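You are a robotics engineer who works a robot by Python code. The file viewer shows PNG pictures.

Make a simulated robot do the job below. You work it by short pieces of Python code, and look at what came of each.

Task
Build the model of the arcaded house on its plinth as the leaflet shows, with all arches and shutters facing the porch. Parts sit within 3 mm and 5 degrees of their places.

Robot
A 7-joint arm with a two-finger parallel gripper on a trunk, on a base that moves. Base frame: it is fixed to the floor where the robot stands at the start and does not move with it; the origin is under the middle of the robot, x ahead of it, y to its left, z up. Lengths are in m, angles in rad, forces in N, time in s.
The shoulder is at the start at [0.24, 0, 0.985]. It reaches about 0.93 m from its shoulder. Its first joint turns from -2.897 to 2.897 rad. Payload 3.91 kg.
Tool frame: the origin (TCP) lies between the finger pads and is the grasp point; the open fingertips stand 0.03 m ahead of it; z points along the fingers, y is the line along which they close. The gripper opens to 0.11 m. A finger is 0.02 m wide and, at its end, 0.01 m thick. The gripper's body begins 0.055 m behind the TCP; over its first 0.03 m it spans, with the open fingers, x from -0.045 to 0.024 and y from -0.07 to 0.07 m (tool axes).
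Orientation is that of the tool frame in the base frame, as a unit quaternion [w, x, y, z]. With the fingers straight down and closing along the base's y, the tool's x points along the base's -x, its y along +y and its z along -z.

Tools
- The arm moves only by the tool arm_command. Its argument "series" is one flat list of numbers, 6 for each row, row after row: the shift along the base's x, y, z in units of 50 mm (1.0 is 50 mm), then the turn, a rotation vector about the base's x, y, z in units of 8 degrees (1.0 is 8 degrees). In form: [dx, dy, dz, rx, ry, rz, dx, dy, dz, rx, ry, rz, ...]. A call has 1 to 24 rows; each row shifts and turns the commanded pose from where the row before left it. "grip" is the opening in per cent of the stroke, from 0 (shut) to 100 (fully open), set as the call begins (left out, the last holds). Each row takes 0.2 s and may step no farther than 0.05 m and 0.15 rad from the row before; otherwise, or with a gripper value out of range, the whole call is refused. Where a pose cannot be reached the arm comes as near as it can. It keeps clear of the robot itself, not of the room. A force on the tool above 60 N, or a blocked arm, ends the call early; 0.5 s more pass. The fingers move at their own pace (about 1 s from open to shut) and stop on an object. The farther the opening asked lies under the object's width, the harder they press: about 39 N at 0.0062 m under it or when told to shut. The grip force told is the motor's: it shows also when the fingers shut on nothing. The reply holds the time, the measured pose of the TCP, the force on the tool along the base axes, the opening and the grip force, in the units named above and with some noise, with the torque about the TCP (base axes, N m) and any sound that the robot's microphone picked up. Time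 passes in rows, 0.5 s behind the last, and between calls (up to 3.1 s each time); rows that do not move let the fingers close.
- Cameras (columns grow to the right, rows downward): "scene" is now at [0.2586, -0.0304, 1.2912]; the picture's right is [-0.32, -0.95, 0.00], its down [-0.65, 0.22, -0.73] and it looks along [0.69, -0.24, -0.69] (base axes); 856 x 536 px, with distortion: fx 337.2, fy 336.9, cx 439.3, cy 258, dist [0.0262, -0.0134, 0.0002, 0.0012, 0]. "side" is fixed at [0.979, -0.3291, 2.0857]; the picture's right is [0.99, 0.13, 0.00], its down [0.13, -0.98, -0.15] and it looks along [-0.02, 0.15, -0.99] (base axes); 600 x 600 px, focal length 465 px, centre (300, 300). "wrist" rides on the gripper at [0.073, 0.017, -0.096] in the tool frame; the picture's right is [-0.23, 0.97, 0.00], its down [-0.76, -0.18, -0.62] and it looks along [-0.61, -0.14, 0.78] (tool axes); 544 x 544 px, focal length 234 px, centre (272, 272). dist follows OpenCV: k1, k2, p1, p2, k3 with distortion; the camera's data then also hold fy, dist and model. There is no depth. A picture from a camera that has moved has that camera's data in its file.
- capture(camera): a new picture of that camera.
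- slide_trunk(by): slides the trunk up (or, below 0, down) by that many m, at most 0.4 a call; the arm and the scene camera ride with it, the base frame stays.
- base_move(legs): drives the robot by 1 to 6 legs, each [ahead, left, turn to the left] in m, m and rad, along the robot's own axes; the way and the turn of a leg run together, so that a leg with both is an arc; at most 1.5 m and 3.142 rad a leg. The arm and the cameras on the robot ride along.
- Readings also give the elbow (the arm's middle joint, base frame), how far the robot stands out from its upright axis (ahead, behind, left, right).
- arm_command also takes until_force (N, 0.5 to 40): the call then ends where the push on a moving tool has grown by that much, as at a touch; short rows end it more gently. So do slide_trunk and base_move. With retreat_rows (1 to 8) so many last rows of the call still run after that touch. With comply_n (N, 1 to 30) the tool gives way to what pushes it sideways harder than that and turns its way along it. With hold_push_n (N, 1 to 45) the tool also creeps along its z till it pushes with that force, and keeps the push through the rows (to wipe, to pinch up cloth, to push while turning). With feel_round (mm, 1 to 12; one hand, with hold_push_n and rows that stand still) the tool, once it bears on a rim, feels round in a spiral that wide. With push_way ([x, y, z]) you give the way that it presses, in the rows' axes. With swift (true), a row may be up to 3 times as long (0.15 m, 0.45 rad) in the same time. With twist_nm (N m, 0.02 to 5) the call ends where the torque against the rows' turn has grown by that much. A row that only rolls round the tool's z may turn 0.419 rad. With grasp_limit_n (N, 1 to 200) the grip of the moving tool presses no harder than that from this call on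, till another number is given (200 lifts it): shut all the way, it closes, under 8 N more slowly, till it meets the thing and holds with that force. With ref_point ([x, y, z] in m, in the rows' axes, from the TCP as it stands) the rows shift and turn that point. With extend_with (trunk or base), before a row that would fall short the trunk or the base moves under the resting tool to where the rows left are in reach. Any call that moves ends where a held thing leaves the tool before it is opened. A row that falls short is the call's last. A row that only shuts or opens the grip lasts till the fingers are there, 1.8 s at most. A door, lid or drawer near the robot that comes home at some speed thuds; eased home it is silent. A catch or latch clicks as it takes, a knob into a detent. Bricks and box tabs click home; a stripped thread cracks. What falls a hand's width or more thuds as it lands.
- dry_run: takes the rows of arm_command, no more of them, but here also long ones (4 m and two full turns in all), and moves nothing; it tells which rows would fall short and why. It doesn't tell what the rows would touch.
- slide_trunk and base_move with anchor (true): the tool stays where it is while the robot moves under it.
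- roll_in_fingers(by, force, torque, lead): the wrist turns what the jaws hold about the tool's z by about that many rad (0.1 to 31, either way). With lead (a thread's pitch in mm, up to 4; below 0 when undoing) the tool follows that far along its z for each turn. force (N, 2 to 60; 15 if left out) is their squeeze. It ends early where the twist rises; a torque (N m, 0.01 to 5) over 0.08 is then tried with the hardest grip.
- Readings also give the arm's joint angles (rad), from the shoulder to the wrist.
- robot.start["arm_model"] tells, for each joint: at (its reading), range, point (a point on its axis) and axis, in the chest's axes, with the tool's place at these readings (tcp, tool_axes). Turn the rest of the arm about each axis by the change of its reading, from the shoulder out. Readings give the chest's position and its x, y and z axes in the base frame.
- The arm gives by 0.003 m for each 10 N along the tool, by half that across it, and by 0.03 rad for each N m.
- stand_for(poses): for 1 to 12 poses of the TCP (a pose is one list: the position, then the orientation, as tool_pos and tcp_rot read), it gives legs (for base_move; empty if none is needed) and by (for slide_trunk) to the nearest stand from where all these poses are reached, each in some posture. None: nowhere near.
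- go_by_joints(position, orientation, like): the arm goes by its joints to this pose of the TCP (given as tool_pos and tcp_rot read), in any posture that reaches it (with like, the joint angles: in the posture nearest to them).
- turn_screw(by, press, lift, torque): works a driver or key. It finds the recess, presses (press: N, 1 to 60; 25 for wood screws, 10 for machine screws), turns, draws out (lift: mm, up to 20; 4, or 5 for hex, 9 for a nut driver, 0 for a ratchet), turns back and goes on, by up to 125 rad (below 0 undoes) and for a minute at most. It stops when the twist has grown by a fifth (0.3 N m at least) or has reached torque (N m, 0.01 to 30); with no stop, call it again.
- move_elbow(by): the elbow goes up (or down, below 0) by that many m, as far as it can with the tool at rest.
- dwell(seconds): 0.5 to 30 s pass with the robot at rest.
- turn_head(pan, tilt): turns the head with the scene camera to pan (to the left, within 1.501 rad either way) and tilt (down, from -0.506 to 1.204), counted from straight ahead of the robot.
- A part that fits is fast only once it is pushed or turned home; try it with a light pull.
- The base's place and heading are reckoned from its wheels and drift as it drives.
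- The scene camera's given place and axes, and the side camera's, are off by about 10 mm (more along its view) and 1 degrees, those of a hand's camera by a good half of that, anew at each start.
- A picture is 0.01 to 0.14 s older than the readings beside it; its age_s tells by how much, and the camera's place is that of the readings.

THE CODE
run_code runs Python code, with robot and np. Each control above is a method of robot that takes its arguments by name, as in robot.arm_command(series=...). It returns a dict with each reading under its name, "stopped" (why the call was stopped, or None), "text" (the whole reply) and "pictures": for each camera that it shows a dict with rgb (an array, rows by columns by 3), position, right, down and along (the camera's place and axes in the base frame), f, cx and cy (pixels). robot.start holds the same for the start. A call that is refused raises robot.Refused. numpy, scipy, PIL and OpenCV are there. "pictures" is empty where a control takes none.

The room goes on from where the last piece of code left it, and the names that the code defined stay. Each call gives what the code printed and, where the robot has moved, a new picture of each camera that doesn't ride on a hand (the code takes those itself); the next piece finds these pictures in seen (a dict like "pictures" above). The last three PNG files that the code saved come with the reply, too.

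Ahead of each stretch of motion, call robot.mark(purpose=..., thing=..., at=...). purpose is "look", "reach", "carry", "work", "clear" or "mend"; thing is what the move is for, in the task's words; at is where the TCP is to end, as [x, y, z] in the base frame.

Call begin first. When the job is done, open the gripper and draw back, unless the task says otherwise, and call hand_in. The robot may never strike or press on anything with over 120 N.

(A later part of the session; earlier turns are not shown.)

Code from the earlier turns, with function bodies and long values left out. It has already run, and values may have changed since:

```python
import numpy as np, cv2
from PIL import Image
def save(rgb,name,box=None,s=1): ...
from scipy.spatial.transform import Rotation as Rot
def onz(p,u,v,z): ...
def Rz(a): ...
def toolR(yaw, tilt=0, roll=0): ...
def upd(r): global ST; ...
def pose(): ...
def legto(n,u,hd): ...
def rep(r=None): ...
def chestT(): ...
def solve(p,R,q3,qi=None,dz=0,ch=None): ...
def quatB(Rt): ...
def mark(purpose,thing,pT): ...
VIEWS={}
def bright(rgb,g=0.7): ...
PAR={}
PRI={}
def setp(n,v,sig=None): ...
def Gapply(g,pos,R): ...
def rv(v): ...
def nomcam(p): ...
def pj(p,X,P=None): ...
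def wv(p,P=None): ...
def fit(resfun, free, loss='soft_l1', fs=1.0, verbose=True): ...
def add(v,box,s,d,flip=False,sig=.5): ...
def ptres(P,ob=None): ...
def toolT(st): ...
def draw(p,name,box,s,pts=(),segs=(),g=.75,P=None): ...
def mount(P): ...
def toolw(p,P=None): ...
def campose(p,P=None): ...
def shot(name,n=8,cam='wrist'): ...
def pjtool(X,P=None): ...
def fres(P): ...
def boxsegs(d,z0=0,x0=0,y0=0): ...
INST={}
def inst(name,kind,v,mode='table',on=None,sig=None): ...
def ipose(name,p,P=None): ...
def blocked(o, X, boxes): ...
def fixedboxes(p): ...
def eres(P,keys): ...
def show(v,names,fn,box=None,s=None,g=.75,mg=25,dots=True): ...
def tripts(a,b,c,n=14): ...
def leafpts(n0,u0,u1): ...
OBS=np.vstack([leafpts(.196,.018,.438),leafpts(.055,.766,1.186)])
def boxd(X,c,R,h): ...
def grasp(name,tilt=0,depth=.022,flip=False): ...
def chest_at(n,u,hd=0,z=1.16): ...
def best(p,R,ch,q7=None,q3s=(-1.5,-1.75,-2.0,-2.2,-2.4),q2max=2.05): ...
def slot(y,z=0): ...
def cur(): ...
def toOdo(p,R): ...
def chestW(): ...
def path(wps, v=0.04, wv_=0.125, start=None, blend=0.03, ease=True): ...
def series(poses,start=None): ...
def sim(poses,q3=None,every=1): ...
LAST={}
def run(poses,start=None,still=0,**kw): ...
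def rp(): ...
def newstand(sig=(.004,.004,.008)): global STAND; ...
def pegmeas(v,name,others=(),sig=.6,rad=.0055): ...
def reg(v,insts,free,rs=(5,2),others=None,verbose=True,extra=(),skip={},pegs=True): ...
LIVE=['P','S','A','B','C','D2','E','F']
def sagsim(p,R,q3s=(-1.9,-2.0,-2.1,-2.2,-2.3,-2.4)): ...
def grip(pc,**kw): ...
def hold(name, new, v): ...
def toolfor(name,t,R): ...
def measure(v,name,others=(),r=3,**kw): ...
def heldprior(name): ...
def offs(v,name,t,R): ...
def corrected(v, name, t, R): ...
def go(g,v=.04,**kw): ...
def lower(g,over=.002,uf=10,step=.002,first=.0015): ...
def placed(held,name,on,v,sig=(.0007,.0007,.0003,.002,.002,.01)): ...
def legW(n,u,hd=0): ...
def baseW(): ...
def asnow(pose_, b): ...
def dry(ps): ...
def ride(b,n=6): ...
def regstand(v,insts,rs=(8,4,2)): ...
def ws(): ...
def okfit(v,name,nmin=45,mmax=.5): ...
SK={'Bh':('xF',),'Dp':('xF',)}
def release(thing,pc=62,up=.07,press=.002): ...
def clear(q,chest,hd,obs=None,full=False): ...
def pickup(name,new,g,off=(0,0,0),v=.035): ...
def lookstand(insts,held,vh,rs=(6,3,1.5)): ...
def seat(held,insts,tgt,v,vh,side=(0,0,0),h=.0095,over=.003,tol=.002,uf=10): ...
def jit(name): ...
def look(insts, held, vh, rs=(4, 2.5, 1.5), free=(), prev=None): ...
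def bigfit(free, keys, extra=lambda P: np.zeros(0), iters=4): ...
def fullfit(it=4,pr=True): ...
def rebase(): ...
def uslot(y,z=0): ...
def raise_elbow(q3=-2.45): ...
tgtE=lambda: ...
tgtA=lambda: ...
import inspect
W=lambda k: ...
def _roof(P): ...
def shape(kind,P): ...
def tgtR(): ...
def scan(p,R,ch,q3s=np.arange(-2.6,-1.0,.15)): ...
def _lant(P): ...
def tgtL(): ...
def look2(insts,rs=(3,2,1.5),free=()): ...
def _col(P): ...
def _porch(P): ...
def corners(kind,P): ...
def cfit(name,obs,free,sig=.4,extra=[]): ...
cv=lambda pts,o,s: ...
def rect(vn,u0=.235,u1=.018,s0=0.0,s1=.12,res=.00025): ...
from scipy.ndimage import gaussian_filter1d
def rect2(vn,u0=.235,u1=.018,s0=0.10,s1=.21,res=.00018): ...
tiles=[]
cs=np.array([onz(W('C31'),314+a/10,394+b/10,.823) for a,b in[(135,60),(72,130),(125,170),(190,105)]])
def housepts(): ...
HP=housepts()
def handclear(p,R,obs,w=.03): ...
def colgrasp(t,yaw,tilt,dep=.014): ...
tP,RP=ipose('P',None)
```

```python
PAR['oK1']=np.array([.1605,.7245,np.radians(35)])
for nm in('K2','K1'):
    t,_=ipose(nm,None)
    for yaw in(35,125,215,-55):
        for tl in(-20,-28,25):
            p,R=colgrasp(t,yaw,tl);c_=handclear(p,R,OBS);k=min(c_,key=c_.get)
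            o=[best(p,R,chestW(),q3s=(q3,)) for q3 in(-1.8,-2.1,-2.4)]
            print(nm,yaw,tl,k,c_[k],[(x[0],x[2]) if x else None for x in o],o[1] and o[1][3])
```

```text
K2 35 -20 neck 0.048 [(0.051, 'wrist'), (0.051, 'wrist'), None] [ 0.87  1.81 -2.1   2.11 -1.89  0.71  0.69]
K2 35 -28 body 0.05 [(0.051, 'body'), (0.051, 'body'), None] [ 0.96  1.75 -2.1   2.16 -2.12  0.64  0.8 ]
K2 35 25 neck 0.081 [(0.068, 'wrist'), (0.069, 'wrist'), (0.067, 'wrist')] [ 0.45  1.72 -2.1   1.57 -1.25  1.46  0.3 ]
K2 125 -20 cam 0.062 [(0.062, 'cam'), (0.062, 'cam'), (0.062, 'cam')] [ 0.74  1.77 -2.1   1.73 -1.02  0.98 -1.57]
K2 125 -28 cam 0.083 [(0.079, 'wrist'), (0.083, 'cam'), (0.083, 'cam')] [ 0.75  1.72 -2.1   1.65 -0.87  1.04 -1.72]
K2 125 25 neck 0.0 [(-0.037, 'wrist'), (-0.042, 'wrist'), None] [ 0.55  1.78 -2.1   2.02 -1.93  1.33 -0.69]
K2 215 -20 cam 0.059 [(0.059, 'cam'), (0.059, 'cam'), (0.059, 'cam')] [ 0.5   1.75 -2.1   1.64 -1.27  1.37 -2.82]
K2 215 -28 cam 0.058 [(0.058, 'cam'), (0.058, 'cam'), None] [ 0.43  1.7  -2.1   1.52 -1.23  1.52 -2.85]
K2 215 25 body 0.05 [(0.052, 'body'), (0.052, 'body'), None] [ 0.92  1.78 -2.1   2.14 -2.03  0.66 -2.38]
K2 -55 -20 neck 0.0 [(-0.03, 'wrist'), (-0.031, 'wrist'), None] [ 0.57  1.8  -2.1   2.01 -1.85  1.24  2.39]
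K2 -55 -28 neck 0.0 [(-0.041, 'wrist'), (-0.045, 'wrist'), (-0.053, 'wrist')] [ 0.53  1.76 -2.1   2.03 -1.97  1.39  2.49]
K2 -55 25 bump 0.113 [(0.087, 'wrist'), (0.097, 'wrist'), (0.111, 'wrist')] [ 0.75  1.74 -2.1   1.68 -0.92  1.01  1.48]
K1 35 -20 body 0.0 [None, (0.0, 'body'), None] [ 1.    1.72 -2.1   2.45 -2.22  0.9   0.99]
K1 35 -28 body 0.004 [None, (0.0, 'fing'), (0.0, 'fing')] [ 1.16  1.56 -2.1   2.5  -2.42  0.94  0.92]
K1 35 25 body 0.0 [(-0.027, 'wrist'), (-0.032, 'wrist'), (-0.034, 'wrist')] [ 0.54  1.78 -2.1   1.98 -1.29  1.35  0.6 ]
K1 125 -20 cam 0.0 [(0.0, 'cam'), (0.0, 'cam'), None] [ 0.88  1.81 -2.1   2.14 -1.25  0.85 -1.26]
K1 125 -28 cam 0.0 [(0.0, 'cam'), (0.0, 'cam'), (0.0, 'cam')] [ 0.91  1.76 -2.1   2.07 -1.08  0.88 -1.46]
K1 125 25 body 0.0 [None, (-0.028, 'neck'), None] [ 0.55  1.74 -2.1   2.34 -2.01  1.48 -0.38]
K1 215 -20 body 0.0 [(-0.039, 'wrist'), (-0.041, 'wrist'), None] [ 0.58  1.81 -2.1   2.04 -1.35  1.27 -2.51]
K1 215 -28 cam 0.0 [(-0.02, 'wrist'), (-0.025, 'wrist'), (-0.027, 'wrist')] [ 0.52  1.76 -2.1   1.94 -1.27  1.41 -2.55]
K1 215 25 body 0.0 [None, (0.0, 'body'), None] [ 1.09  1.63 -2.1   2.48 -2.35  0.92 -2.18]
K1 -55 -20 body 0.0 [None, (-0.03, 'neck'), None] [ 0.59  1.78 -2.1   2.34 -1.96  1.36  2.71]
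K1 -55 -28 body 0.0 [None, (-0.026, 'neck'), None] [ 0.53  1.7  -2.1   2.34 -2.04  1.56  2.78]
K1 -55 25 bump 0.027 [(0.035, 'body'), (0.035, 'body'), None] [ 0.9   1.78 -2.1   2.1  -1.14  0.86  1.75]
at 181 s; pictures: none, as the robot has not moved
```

```python
t,_=ipose('K1',None)
for tl in(-35,-40,-45,-50):
    p,R=colgrasp(t,125,tl,.012);c_=handclear(p,R,OBS);k=min(c_,key=c_.get)
    o=[best(p,R,chestW(),q3s=(q3,)) for q3 in(-1.5,-1.8,-2.1,-2.4)]
    print('K1',tl,k,c_[k],[(x[0],x[2]) if x else None for x in o],o[2] and o[2][3])
    p,R=colgrasp(tP+RP@[-.027,.0189,.0157],0,tl,.012);c_=handclear(p,R,HP);k=min(c_,key=c_.get)
    o=[best(p,R,chestW(),q3s=(q3,)) for q3 in(-1.5,-1.8,-2.1,-2.4)]
    print('   place',k,c_[k],[(x[0],x[2]) if x else None for x in o],o[1] and o[1][3],o[2] and o[2][3])
def porchgrasp(t,yaw,tilt,low=.002,x=0):
    R=toolR(np.radians(yaw),np.radians(tilt));a=abs(np.radians(tilt));dz=low+.01*np.sin(a)
    tip=t+[0,0,dz]+Rz(np.radians(yaw))@[x,0,0];return tip-.03*R[:,2],R
t,_=ipose('G',None)
for tl in(-15,-20,-25,-30):
    p,R=porchgrasp(t,65.6,tl);c_=handclear(p,R,OBS,.075);k=min(c_,key=c_.get)
    o=[best(p,R,chestW(),q3s=(q3,)) for q3 in(-1.5,-1.8,-2.1,-2.4)]
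    print('G',tl,k,c_[k],[(x[0],x[2]) if x else None for x in o],o[2] and o[2][3])
    p,R=porchgrasp(tP+RP@[-.027,0,.0157+.045],0,tl);c_=handclear(p,R,HP,.075);k=min(c_,key=c_.get)
    print('   place',c_)
```

```text
K1 -35 cam 0.006 [(0.006, 'cam'), (0.006, 'cam'), (0.006, 'cam'), (0.006, 'cam')] [ 0.94  1.71 -2.1   2.01 -0.94  0.92 -1.61]
   place f+ 0.014 [(0.1, 'wrist'), (0.097, 'wrist'), (0.107, 'wrist'), (0.11, 'wrist')] [ 0.96  1.4  -1.8   1.82 -2.32  1.02  1.03] [ 0.82  1.76 -2.1   1.82 -2.22  0.73  1.35]
K1 -40 cam 0.017 [(0.017, 'cam'), (0.017, 'cam'), (0.017, 'cam'), (0.017, 'cam')] [ 0.96  1.67 -2.1   1.96 -0.85  0.97 -1.7 ]
   place f+ 0.013 [(0.105, 'wrist'), (0.1, 'wrist'), (0.105, 'wrist'), (0.105, 'wrist')] [ 1.    1.35 -1.8   1.86 -2.46  1.01  1.07] [ 0.85  1.72 -2.1   1.86 -2.42  0.74  1.47]
K1 -45 cam 0.028 [(0.028, 'cam'), (0.028, 'cam'), (0.028, 'cam'), (0.028, 'cam')] [ 0.97  1.63 -2.1   1.91 -0.78  1.02 -1.78]
   place f+ 0.013 [(0.102, 'wrist'), (0.102, 'wrist'), (0.102, 'wrist'), (0.102, 'wrist')] [ 1.04  1.28 -1.8   1.9  -2.61  0.99  1.1 ] [ 0.88  1.68 -2.1   1.9  -2.6   0.77  1.58]
K1 -50 cam 0.04 [(0.04, 'cam'), (0.04, 'cam'), (0.04, 'cam'), (0.04, 'cam')] [ 0.98  1.58 -2.1   1.85 -0.71  1.08 -1.85]
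   place f+ 0.012 [None, (0.101, 'wrist'), (0.101, 'wrist'), None] [ 1.08  1.21 -1.8   1.92 -2.75  0.98  1.11] [ 0.91  1.63 -2.1   1.92 -2.78  0.8   1.66]
G -15 g+ 0.027 [(0.021, 'fing'), (0.021, 'fing'), (0.021, 'fing'), (0.021, 'fing')] [ 1.49  1.73 -2.1   2.13 -1.53  0.83 -0.69]
   place {'body': 0.033, 'bump': 0.051, 'cam': 0.034, 'neck': 0.078, 'f+': 0.018, 'f-': 0.018, 'g+': 0.026, 'g-': 0.026}
G -20 g+ 0.025 [(0.019, 'fing'), (0.019, 'fing'), (0.019, 'fing'), (0.019, 'fing')] [ 1.54  1.71 -2.1   2.11 -1.44  0.78 -0.81]
   place {'body': 0.041, 'bump': 0.058, 'cam': 0.04, 'neck': 0.085, 'f+': 0.018, 'f-': 0.019, 'g+': 0.028, 'g-': 0.028}
G -25 g+ 0.024 [(0.017, 'fing'), (0.017, 'fing'), (0.017, 'fing'), (0.017, 'fing')] [ 1.58  1.68 -2.1   2.08 -1.34  0.75 -0.95]
   place {'body': 0.047, 'bump': 0.064, 'cam': 0.047, 'neck': 0.093, 'f+': 0.019, 'f-': 0.019, 'g+': 0.031, 'g-': 0.03}
G -30 g+ 0.023 [(0.015, 'fing'), (0.015, 'fing'), (0.015, 'fing'), (0.015, 'fing')] [ 1.62  1.65 -2.1   2.06 -1.23  0.74 -1.08]
   place {'body': 0.054, 'bump': 0.07, 'cam': 0.054, 'neck': 0.101, 'f+': 0.019, 'f-': 0.019, 'g+': 0.033, 'g-': 0.032}
at 181 s; pictures: none, as the robot has not moved
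```

```python
c=LAST['goal'];p_,R_=cur();mark('clear','lantern',p_+[0,0,.04])
run([(np.r_[c[0][:2],p_[2]+.0005],c[1])],start=c,grip=43,still=1)
placed('Lh','Lp','Rp',[0,0,PAR['roofx'][0],0,0,0])
def kgrasp(nm,k,tilt,dep=.013):
    t,R=ipose(nm,None);return colgrasp(t,np.degrees(PAR['o'+nm][2])+90*k,tilt,dep)
gK=kgrasp('K2',0,-25);c=LAST['goal']
wp=[(c[0]+[0,0,.04],c[1]),(np.array([.39,.62,.985]),toolR(np.radians(-50),np.radians(-5))),(np.array([.27,.66,.94]),toolR(np.radians(20),np.radians(-22))),(gK[0]-.07*gK[1][:,2],gK[1]),(gK[0]-.035*gK[1][:,2],gK[1],.025)]
ps=path(wp,v=.04,start=c);print(len(ps));sim(ps+[gK],every=3)
print(min(min(handclear(p,R,HP,.047).values()) for p,R in ps[2:]))
mark('reach','column',gK[0]);run(ps,start=c)
v=ws();vK0=v;show(v,['K2'],'a.png',(0,0,544,400),2.4);show(v,['K2'],'b.png')
```

```text
t 181.5 stop None TCP [0.4747 0.6049 0.9485] F [-0.2 -0.9  0.4] Tq [-0.03 -0.03  0.03] w 0.0478 0.1
   err mm [-1.7 -0.2  0.6] deg [-0.08 -0.16 -0.27]
   q [0.532, 1.712, -1.836, 1.04, -1.312, 1.414, 1.976] chest [-0.281  0.674  1.158] -3.6 clear (0.069, 'wall', array([0.134, 0.496, 1.199]))
    ["joints allow a turn about the tool's z of: [1.047, -4.887]"]
22
0 [0.476 0.605 0.96 ] [ 0.53  1.73 -1.83  1.04 -1.3   1.43  1.97]  (0.069, 'wall', array([0.133, 0.496, 1.205]))
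3 [0.443 0.611 0.987] [ 0.63  1.8  -1.79  1.26 -1.32  1.43  1.82]  (0.099, 'wall', array([0.112, 0.469, 1.231]))
6 [0.398 0.619 0.985] [ 0.74  1.83 -1.77  1.52 -1.38  1.39  1.61]  (0.109, 'cam', array([0.086, 0.44 , 1.244]))
9 [0.361 0.63  0.974] [ 0.85  1.84 -1.75  1.76 -1.48  1.28  1.41]  (0.12, 'body', array([0.059, 0.413, 1.249]))
12 [0.325 0.642 0.961] [ 0.95  1.84 -1.75  1.97 -1.61  1.17  1.2 ]  (0.073, 'body', array([0.032, 0.39 , 1.247]))
15 [0.29  0.653 0.948] [ 1.05  1.82 -1.76  2.14 -1.73  1.05  0.96]  (0.056, 'body', array([0.004, 0.369, 1.24 ]))
18 [0.255 0.674 0.915] [ 1.12  1.76 -1.83  2.26 -1.86  0.9   0.69]  (0.04, 'body', array([-0.014,  0.353,  1.218]))
21 [0.259 0.69  0.868] [ 1.06  1.68 -1.94  2.22 -1.98  0.85  0.64]  (0.038, 'body', array([0.003, 0.358, 1.184]))
22 [0.271 0.698 0.837] [ 1.01  1.61 -1.99  2.15 -2.05  0.83  0.66]  (0.051, 'body', array([0.02 , 0.367, 1.159]))
0.027
t 186.3 stop None TCP [0.2577 0.6903 0.8675] F [ 0.1 -0.5  0.6] Tq [-0.04 -0.01  0.01] w 0.0478 0.0
   err mm [-1.2  0.2 -0.9] deg [-0.14 -0.04 -0.26]
   q [1.063, 1.663, -1.932, 2.22, -1.997, 0.862, 0.653] chest [-0.282  0.674  1.159] -3.6 clear (0.037, 'body', array([0.002, 0.357, 1.18 ]))
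    ["joints allow a turn about the tool's z of: [3.142, -4.189]"]
a.png box (0, 0, 544, 400) s 2.4
b.png box (227, 184, 310, 263) s 14
at 186 s; pictures: scene, side, a.png, b.png
```

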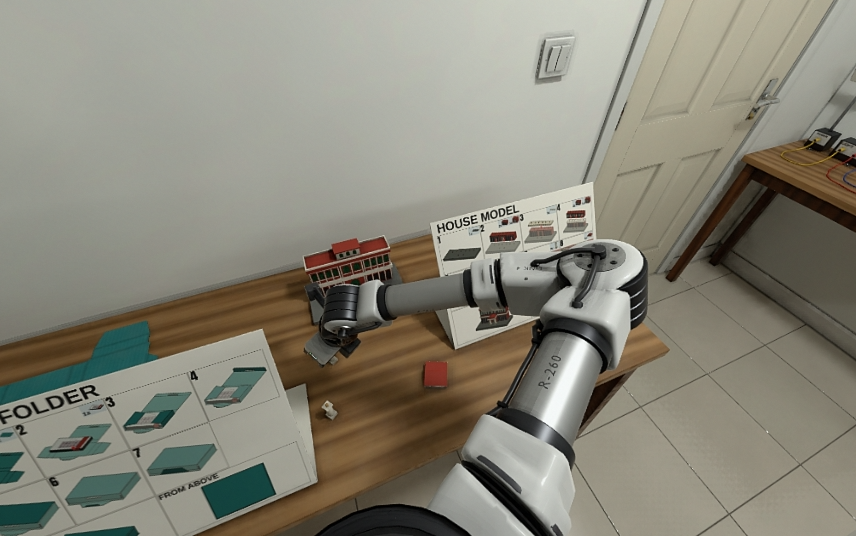

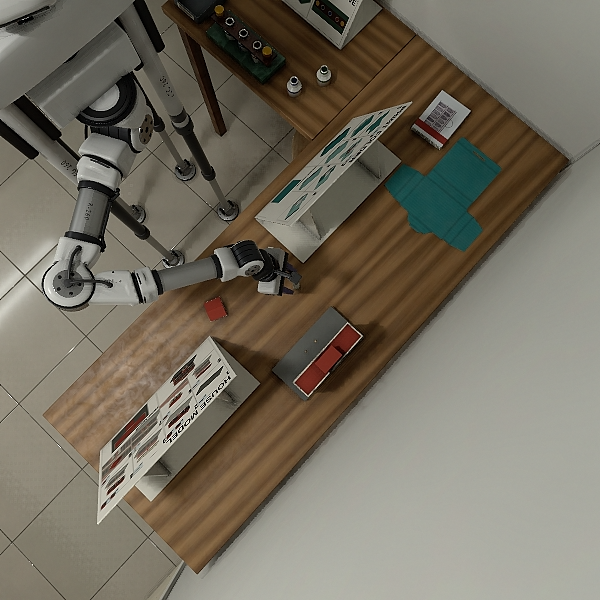

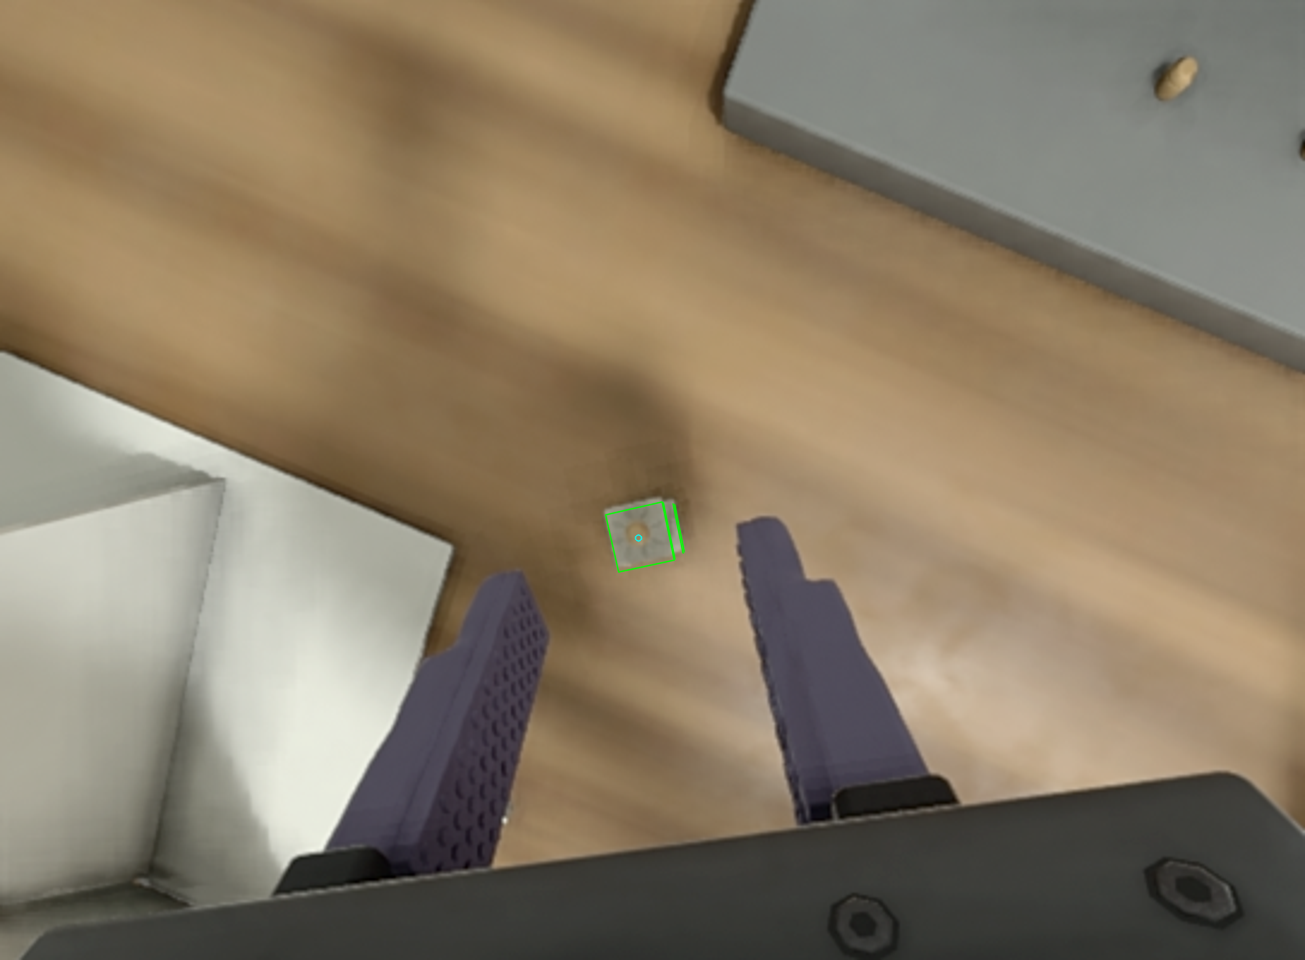

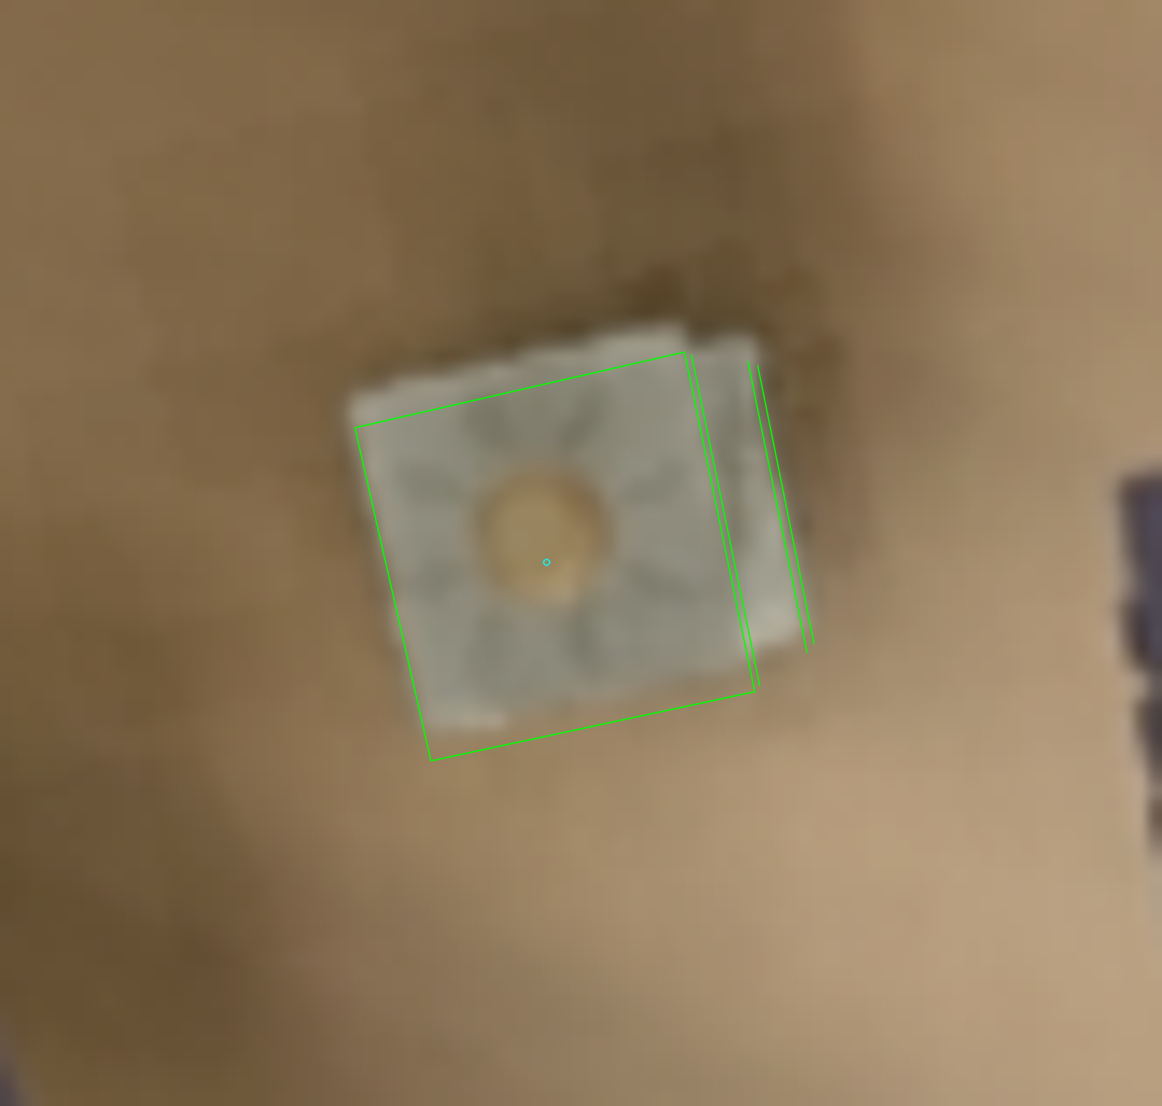

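```python
reg(v,['P'],['J'+v],others=LIVE,rs=(4,2,1.5),skip=SK)
PRI['oK2']=(PAR['oK2'].copy(),np.array([.001,.001,.01]))
cfit('K2',{v:cv([(345,398),(683,322),(420,732)],(227,184),14)},['oK2','J'+v],extra=[(v,'P')])
gK=kgrasp('K2',0,-25);print(gK[0]);mark('reach','column',gK[0])
rebase();go(gK,v=.018)
v=ws();vK1=v;show(v,['K2'],'a.png',(0,0,544,400),2.4);show(v,['K2'],'b.png')
```

```text
P n 41 med 0.43;
   JW66 [-0.0002 -0.0012  0.0001 -0.0006  0.0004 -0.0014] [0.0003 0.0003 0.0005 0.0018 0.0018 0.0014]
res [ 0.2  0.1 -0.9  0.2  0.2 -0.4]
oK2 [0.2776 0.7025 0.5959] [0.0003 0.0003 0.0086]
JW66 [-0.0002 -0.0012  0.     -0.0006  0.0003 -0.0014] [0.0003 0.0003 0.0005 0.0018 0.0018 0.0014]
[0.2717 0.6985 0.8367]
t 187.5 stop None TCP [0.2725 0.7002 0.8373] F [0.1 0.4 0.3] Tq [-0.02  0.02 -0.01] w 0.0478 0.0
   err mm [0.8 1.7 0.6] deg [ 0.35 -0.25  0.14]
   q [1.009, 1.597, -1.977, 2.143, -2.054, 0.84, 0.649] chest [-0.282  0.674  1.159] -3.6 clear (0.051, 'body', array([0.019, 0.366, 1.155]))
    ["joints allow a turn about the tool's z of: [3.316, -2.967]"]
a.png box (0, 0, 544, 400) s 2.4
b.png box (224, 210, 313, 301) s 13
at 188 s; pictures: scene, side, a.png, b.png
```

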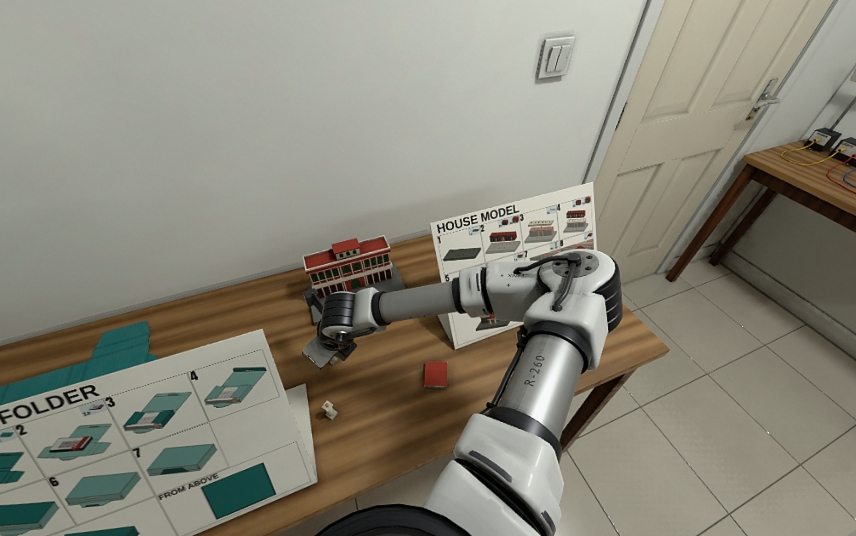

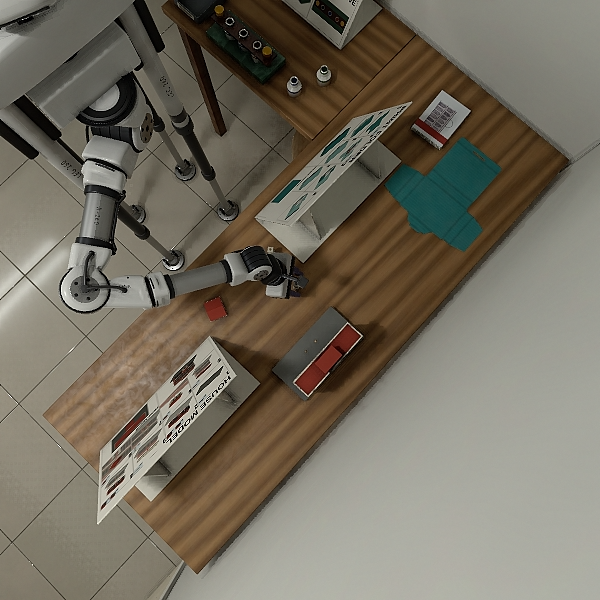

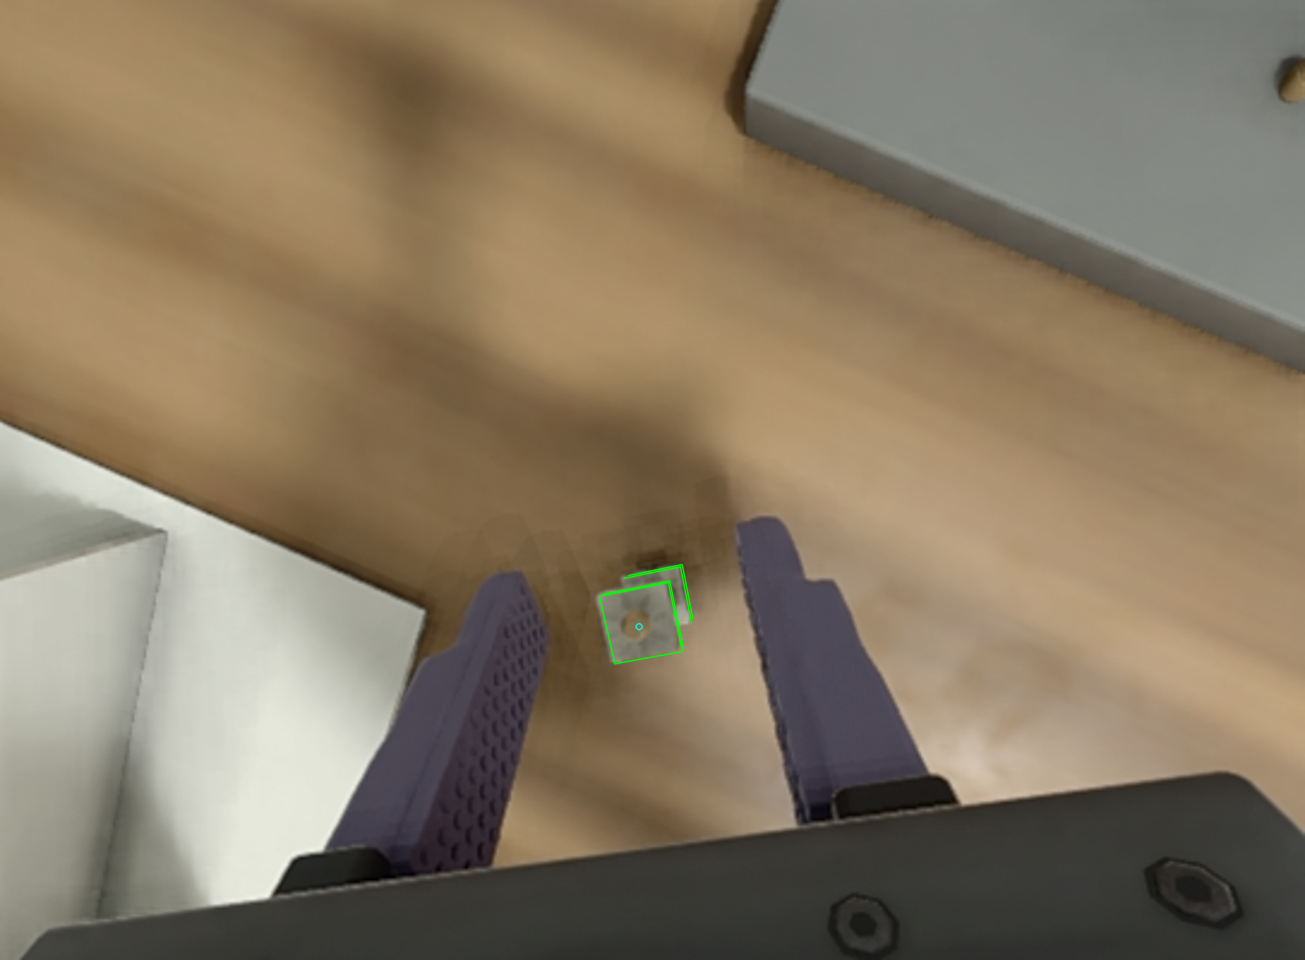

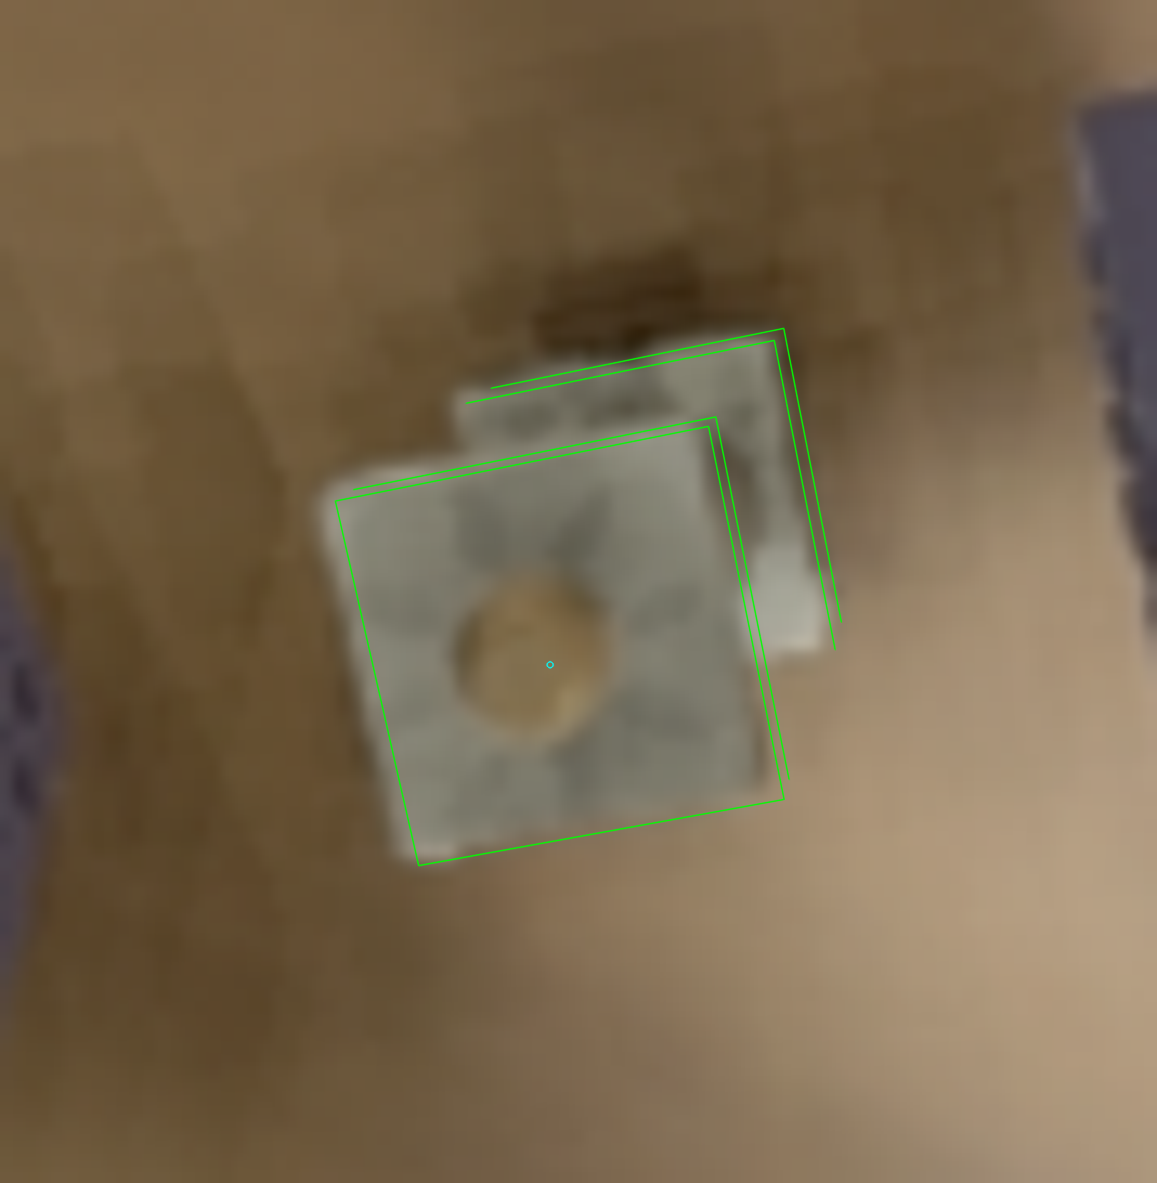

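```python
reg(v,['P'],['J'+v],others=LIVE,rs=(3,2,1.5),skip=SK)
cfit('K2',{v:cv([(318,488),(400,860),(768,790),(455,392)],(224,210),13)},['oK2','J'+v],extra=[(v,'P')])
tt,Rt=toolw(VIEWS[v]);t,R=ipose('K2',None);rel=Rt.T@(t+[0,0,.0428]-tt);print('capital in tool',rel*1e3,np.degrees(Rot.from_matrix(R@(Rt@(gK[1].T@R)).T).as_rotvec()))
if abs(rel[1])<.0012:
    grip(0);v=ws();hold('K2','K2h',v);heldprior('K2h');vh=[v]
    show(v,['K2h'],'a.png',(0,0,544,400),2.4);show(v,['K2h'],'b.png',(224,210,313,301),13);save(bright(VIEWS[v]['rgb'],.65),'c.png',(224,210,313,301),13)
```

```text
P n 31 med 0.72;
   JW67 [ 0.0001 -0.0009  0.     -0.0002  0.0003 -0.0009] [0.0004 0.0003 0.0007 0.0019 0.0019 0.0016]
res [ 0.   0.2  0.1 -0.3 -0.1 -0.  -0.2  0.2]
oK2 [0.2778 0.7023 0.594 ] [0.0005 0.0003 0.0075]
JW67 [ 0.0001 -0.001   0.     -0.0003  0.0004 -0.0007] [0.0003 0.0003 0.0006 0.0018 0.0019 0.0015]
capital in tool [-1.3919  0.3972 17.0858] [-0.3331  0.2292 -0.0985]
t 188.5 stop None TCP [0.2724 0.7002 0.8373] F [-0.   0.6 -0.1] Tq [-0.03  0.02  0.  ] w 0.0138 38.7
   err mm [0.7 1.7 0.6] deg [ 0.35 -0.25  0.14]
   q [1.011, 1.597, -1.977, 2.143, -2.054, 0.84, 0.651] chest [-0.282  0.674  1.159] -3.6 clear (0.052, 'body', array([0.018, 0.366, 1.155]))
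    ['mean force: [-0.04, -0.09, -0.13]', "joints allow a turn about the tool's z of: [3.316, -2.967]"]
pad prior [ 0.      0.0026 -1.    ]
a.png box (0, 0, 544, 400) s 2.4
b.png box (224, 210, 313, 301) s 13
at 189 s; pictures: scene, side, a.png, b.png, c.png
```

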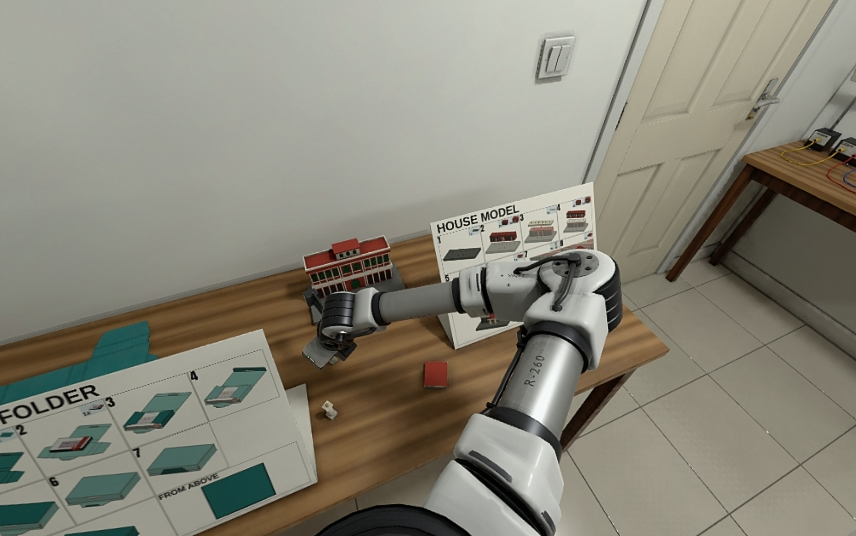

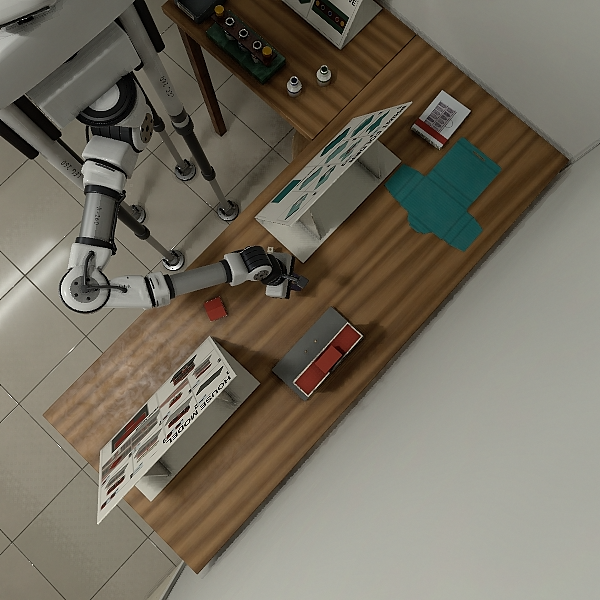

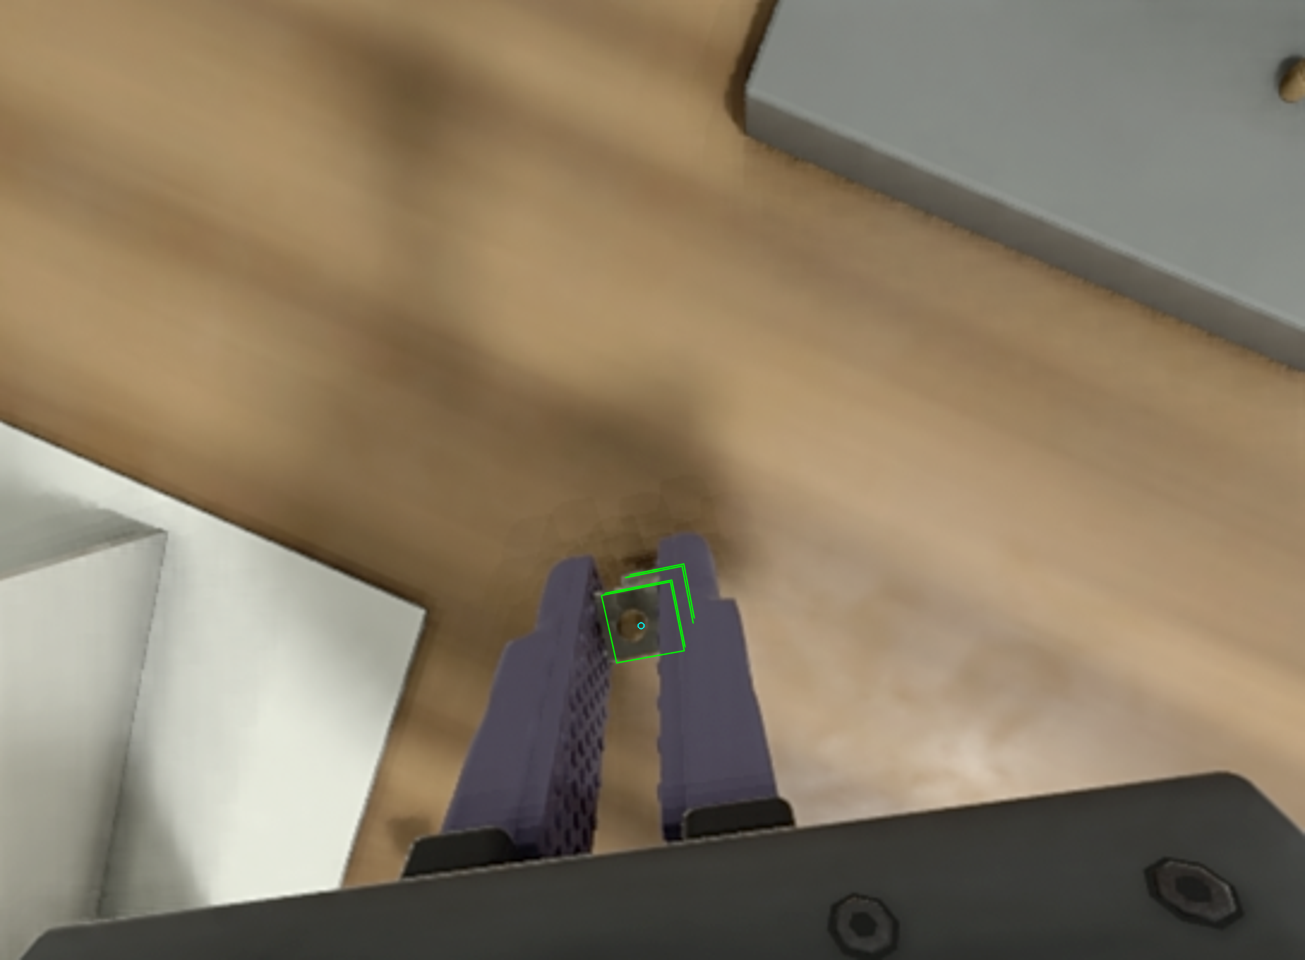

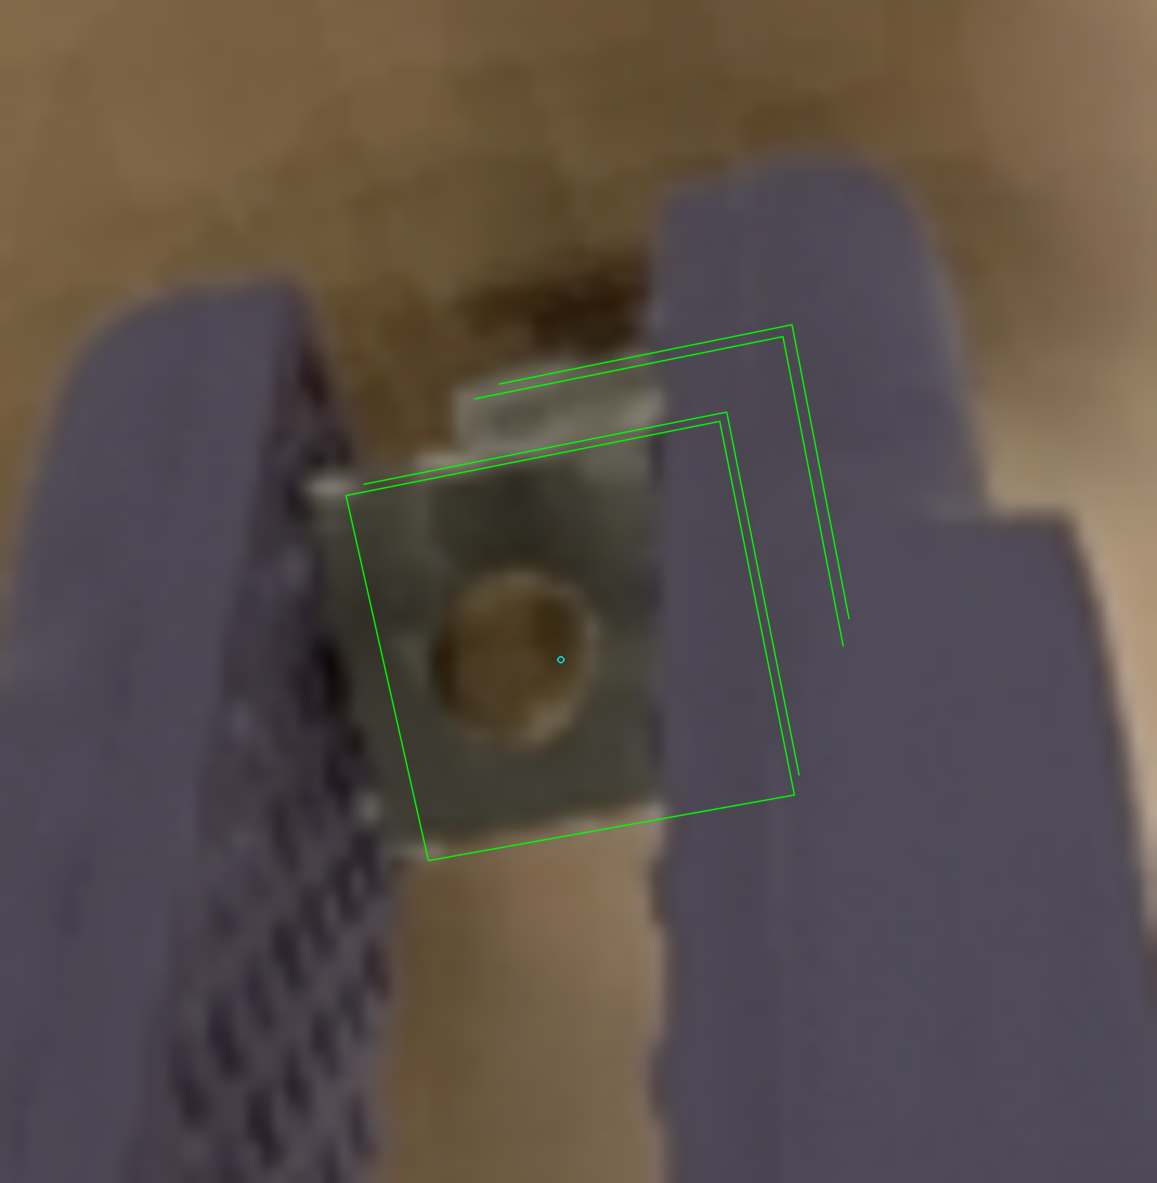

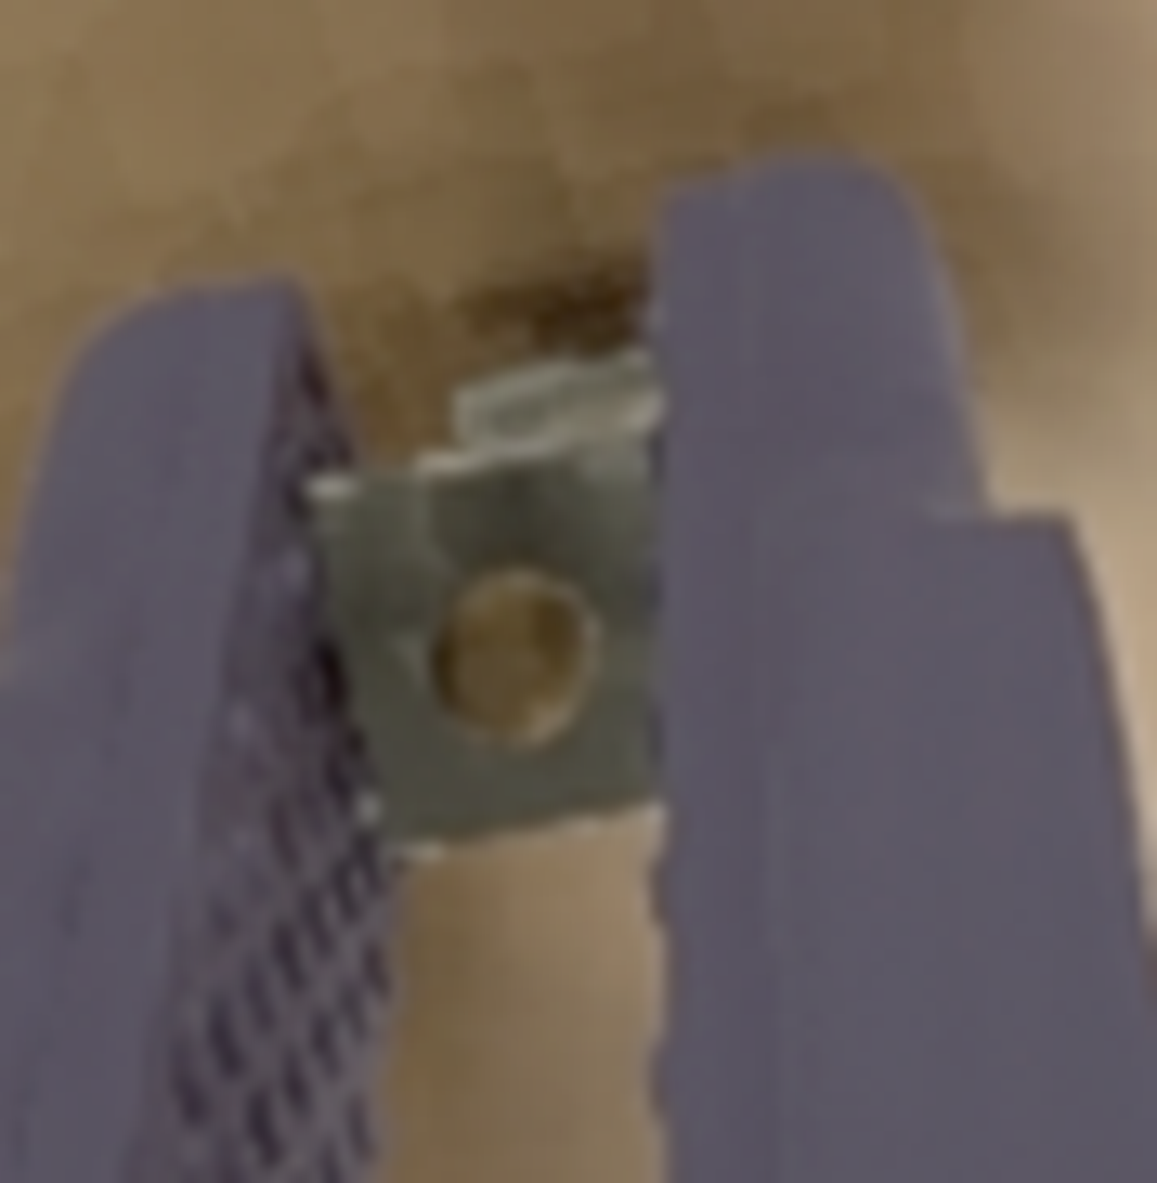

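```python
LIVE[LIVE.index('K2h')]='K2';hold('K2','K2h',vK1);PRI['oK2h']=(PAR['oK2h'].copy(),np.array([.0015,.0015,.0005,.03,.015,.02]))
def tgtK(i):
    t,R=ipose('P',None);return t+R@[-PAR['pegs'][3],(-1,1)[i]*PAR['pegs'][4],PAR['d_plinth'][2]],R
g=toolfor('K2h',*tgtK(0));print(g[0],np.degrees(np.arctan2(g[1][1,0],g[1][0,0])))
c=LAST['goal']=toolw(VIEWS[vK1])
wp=[(c[0]+[0,0,.04],c[1],.025),(g[0]+[-.03,.015,.04],g[1]),(g[0]+[0,0,.02],g[1],.02)]
ps=path(wp,v=.035,start=c);print(len(ps));sim(ps+[g],every=3)
HP=housepts();print(min(min(handclear(p,R,HP,.015).values()) for p,R in ps+[g]))
mark('carry','column',g[0]);run(ps,start=c)
v=look2(['P','Rp'],rs=(5,2.5,1.5));offs(v,'K2h',*tgtK(0));show(v,['P','Rp','Lp','K2h'],'a.png',(0,0,544,400),2.4);show(v,['K2h'],'b.png',(224,210,313,301),13);save(bright(VIEWS[v]['rgb'],.65),'c.png',(224,210,313,301),13)
```

```text
[0.4154 0.5869 0.853 ] -0.09683717463209587
10
0 [0.273 0.699 0.845] [ 1.01  1.61 -1.96  2.15 -2.04  0.85  0.65]  (0.048, 'body', array([0.017, 0.365, 1.16 ]))
3 [0.31  0.667 0.882] [ 1.03  1.66 -1.88  2.09 -1.95  0.91  0.75]  (0.074, 'body', array([0.014, 0.364, 1.181]))
6 [0.379 0.608 0.891] [ 0.97  1.65 -1.85  1.87 -1.94  0.99  0.94]  (0.096, 'body', array([0.03 , 0.375, 1.178]))
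9 [0.415 0.587 0.873] [ 0.92  1.61 -1.86  1.71 -1.92  0.96  0.88]  (0.074, 'wrist', array([0.045, 0.386, 1.163]))
10 [0.415 0.587 0.853] [ 0.91  1.58 -1.89  1.69 -1.96  0.94  0.89]  (0.068, 'wrist', array([0.047, 0.388, 1.151]))
0.012
t 190.9 stop None TCP [0.4156 0.5876 0.8746] F [ 0.1 -0.4  1. ] Tq [0.01 0.01 0.  ] w 0.0138 38.8
   err mm [0.2 0.7 1.6] deg [ 0.07  0.31 -0.22]
   q [0.92, 1.616, -1.862, 1.709, -1.909, 0.965, 0.876] chest [-0.281  0.673  1.158] -3.6 clear (0.074, 'wrist', array([0.046, 0.386, 1.164]))
    ["joints allow a turn about the tool's z of: [2.793, -4.014]"]
  P n 47 med 0.31;  Rp n 58 med 0.27;
   JW69 [-0.0002 -0.0005 -0.0008 -0.0029  0.0037 -0.0012] [0.0001 0.0002 0.0002 0.0016 0.0014 0.0008]
to go mm [  0.64  -0.08 -20.69] deg [ 0.1  -0.52  0.3 ]
a.png box (0, 0, 544, 400) s 2.4
b.png box (224, 210, 313, 301) s 13
at 191 s; pictures: scene, side, a.png, b.png, c.png
```

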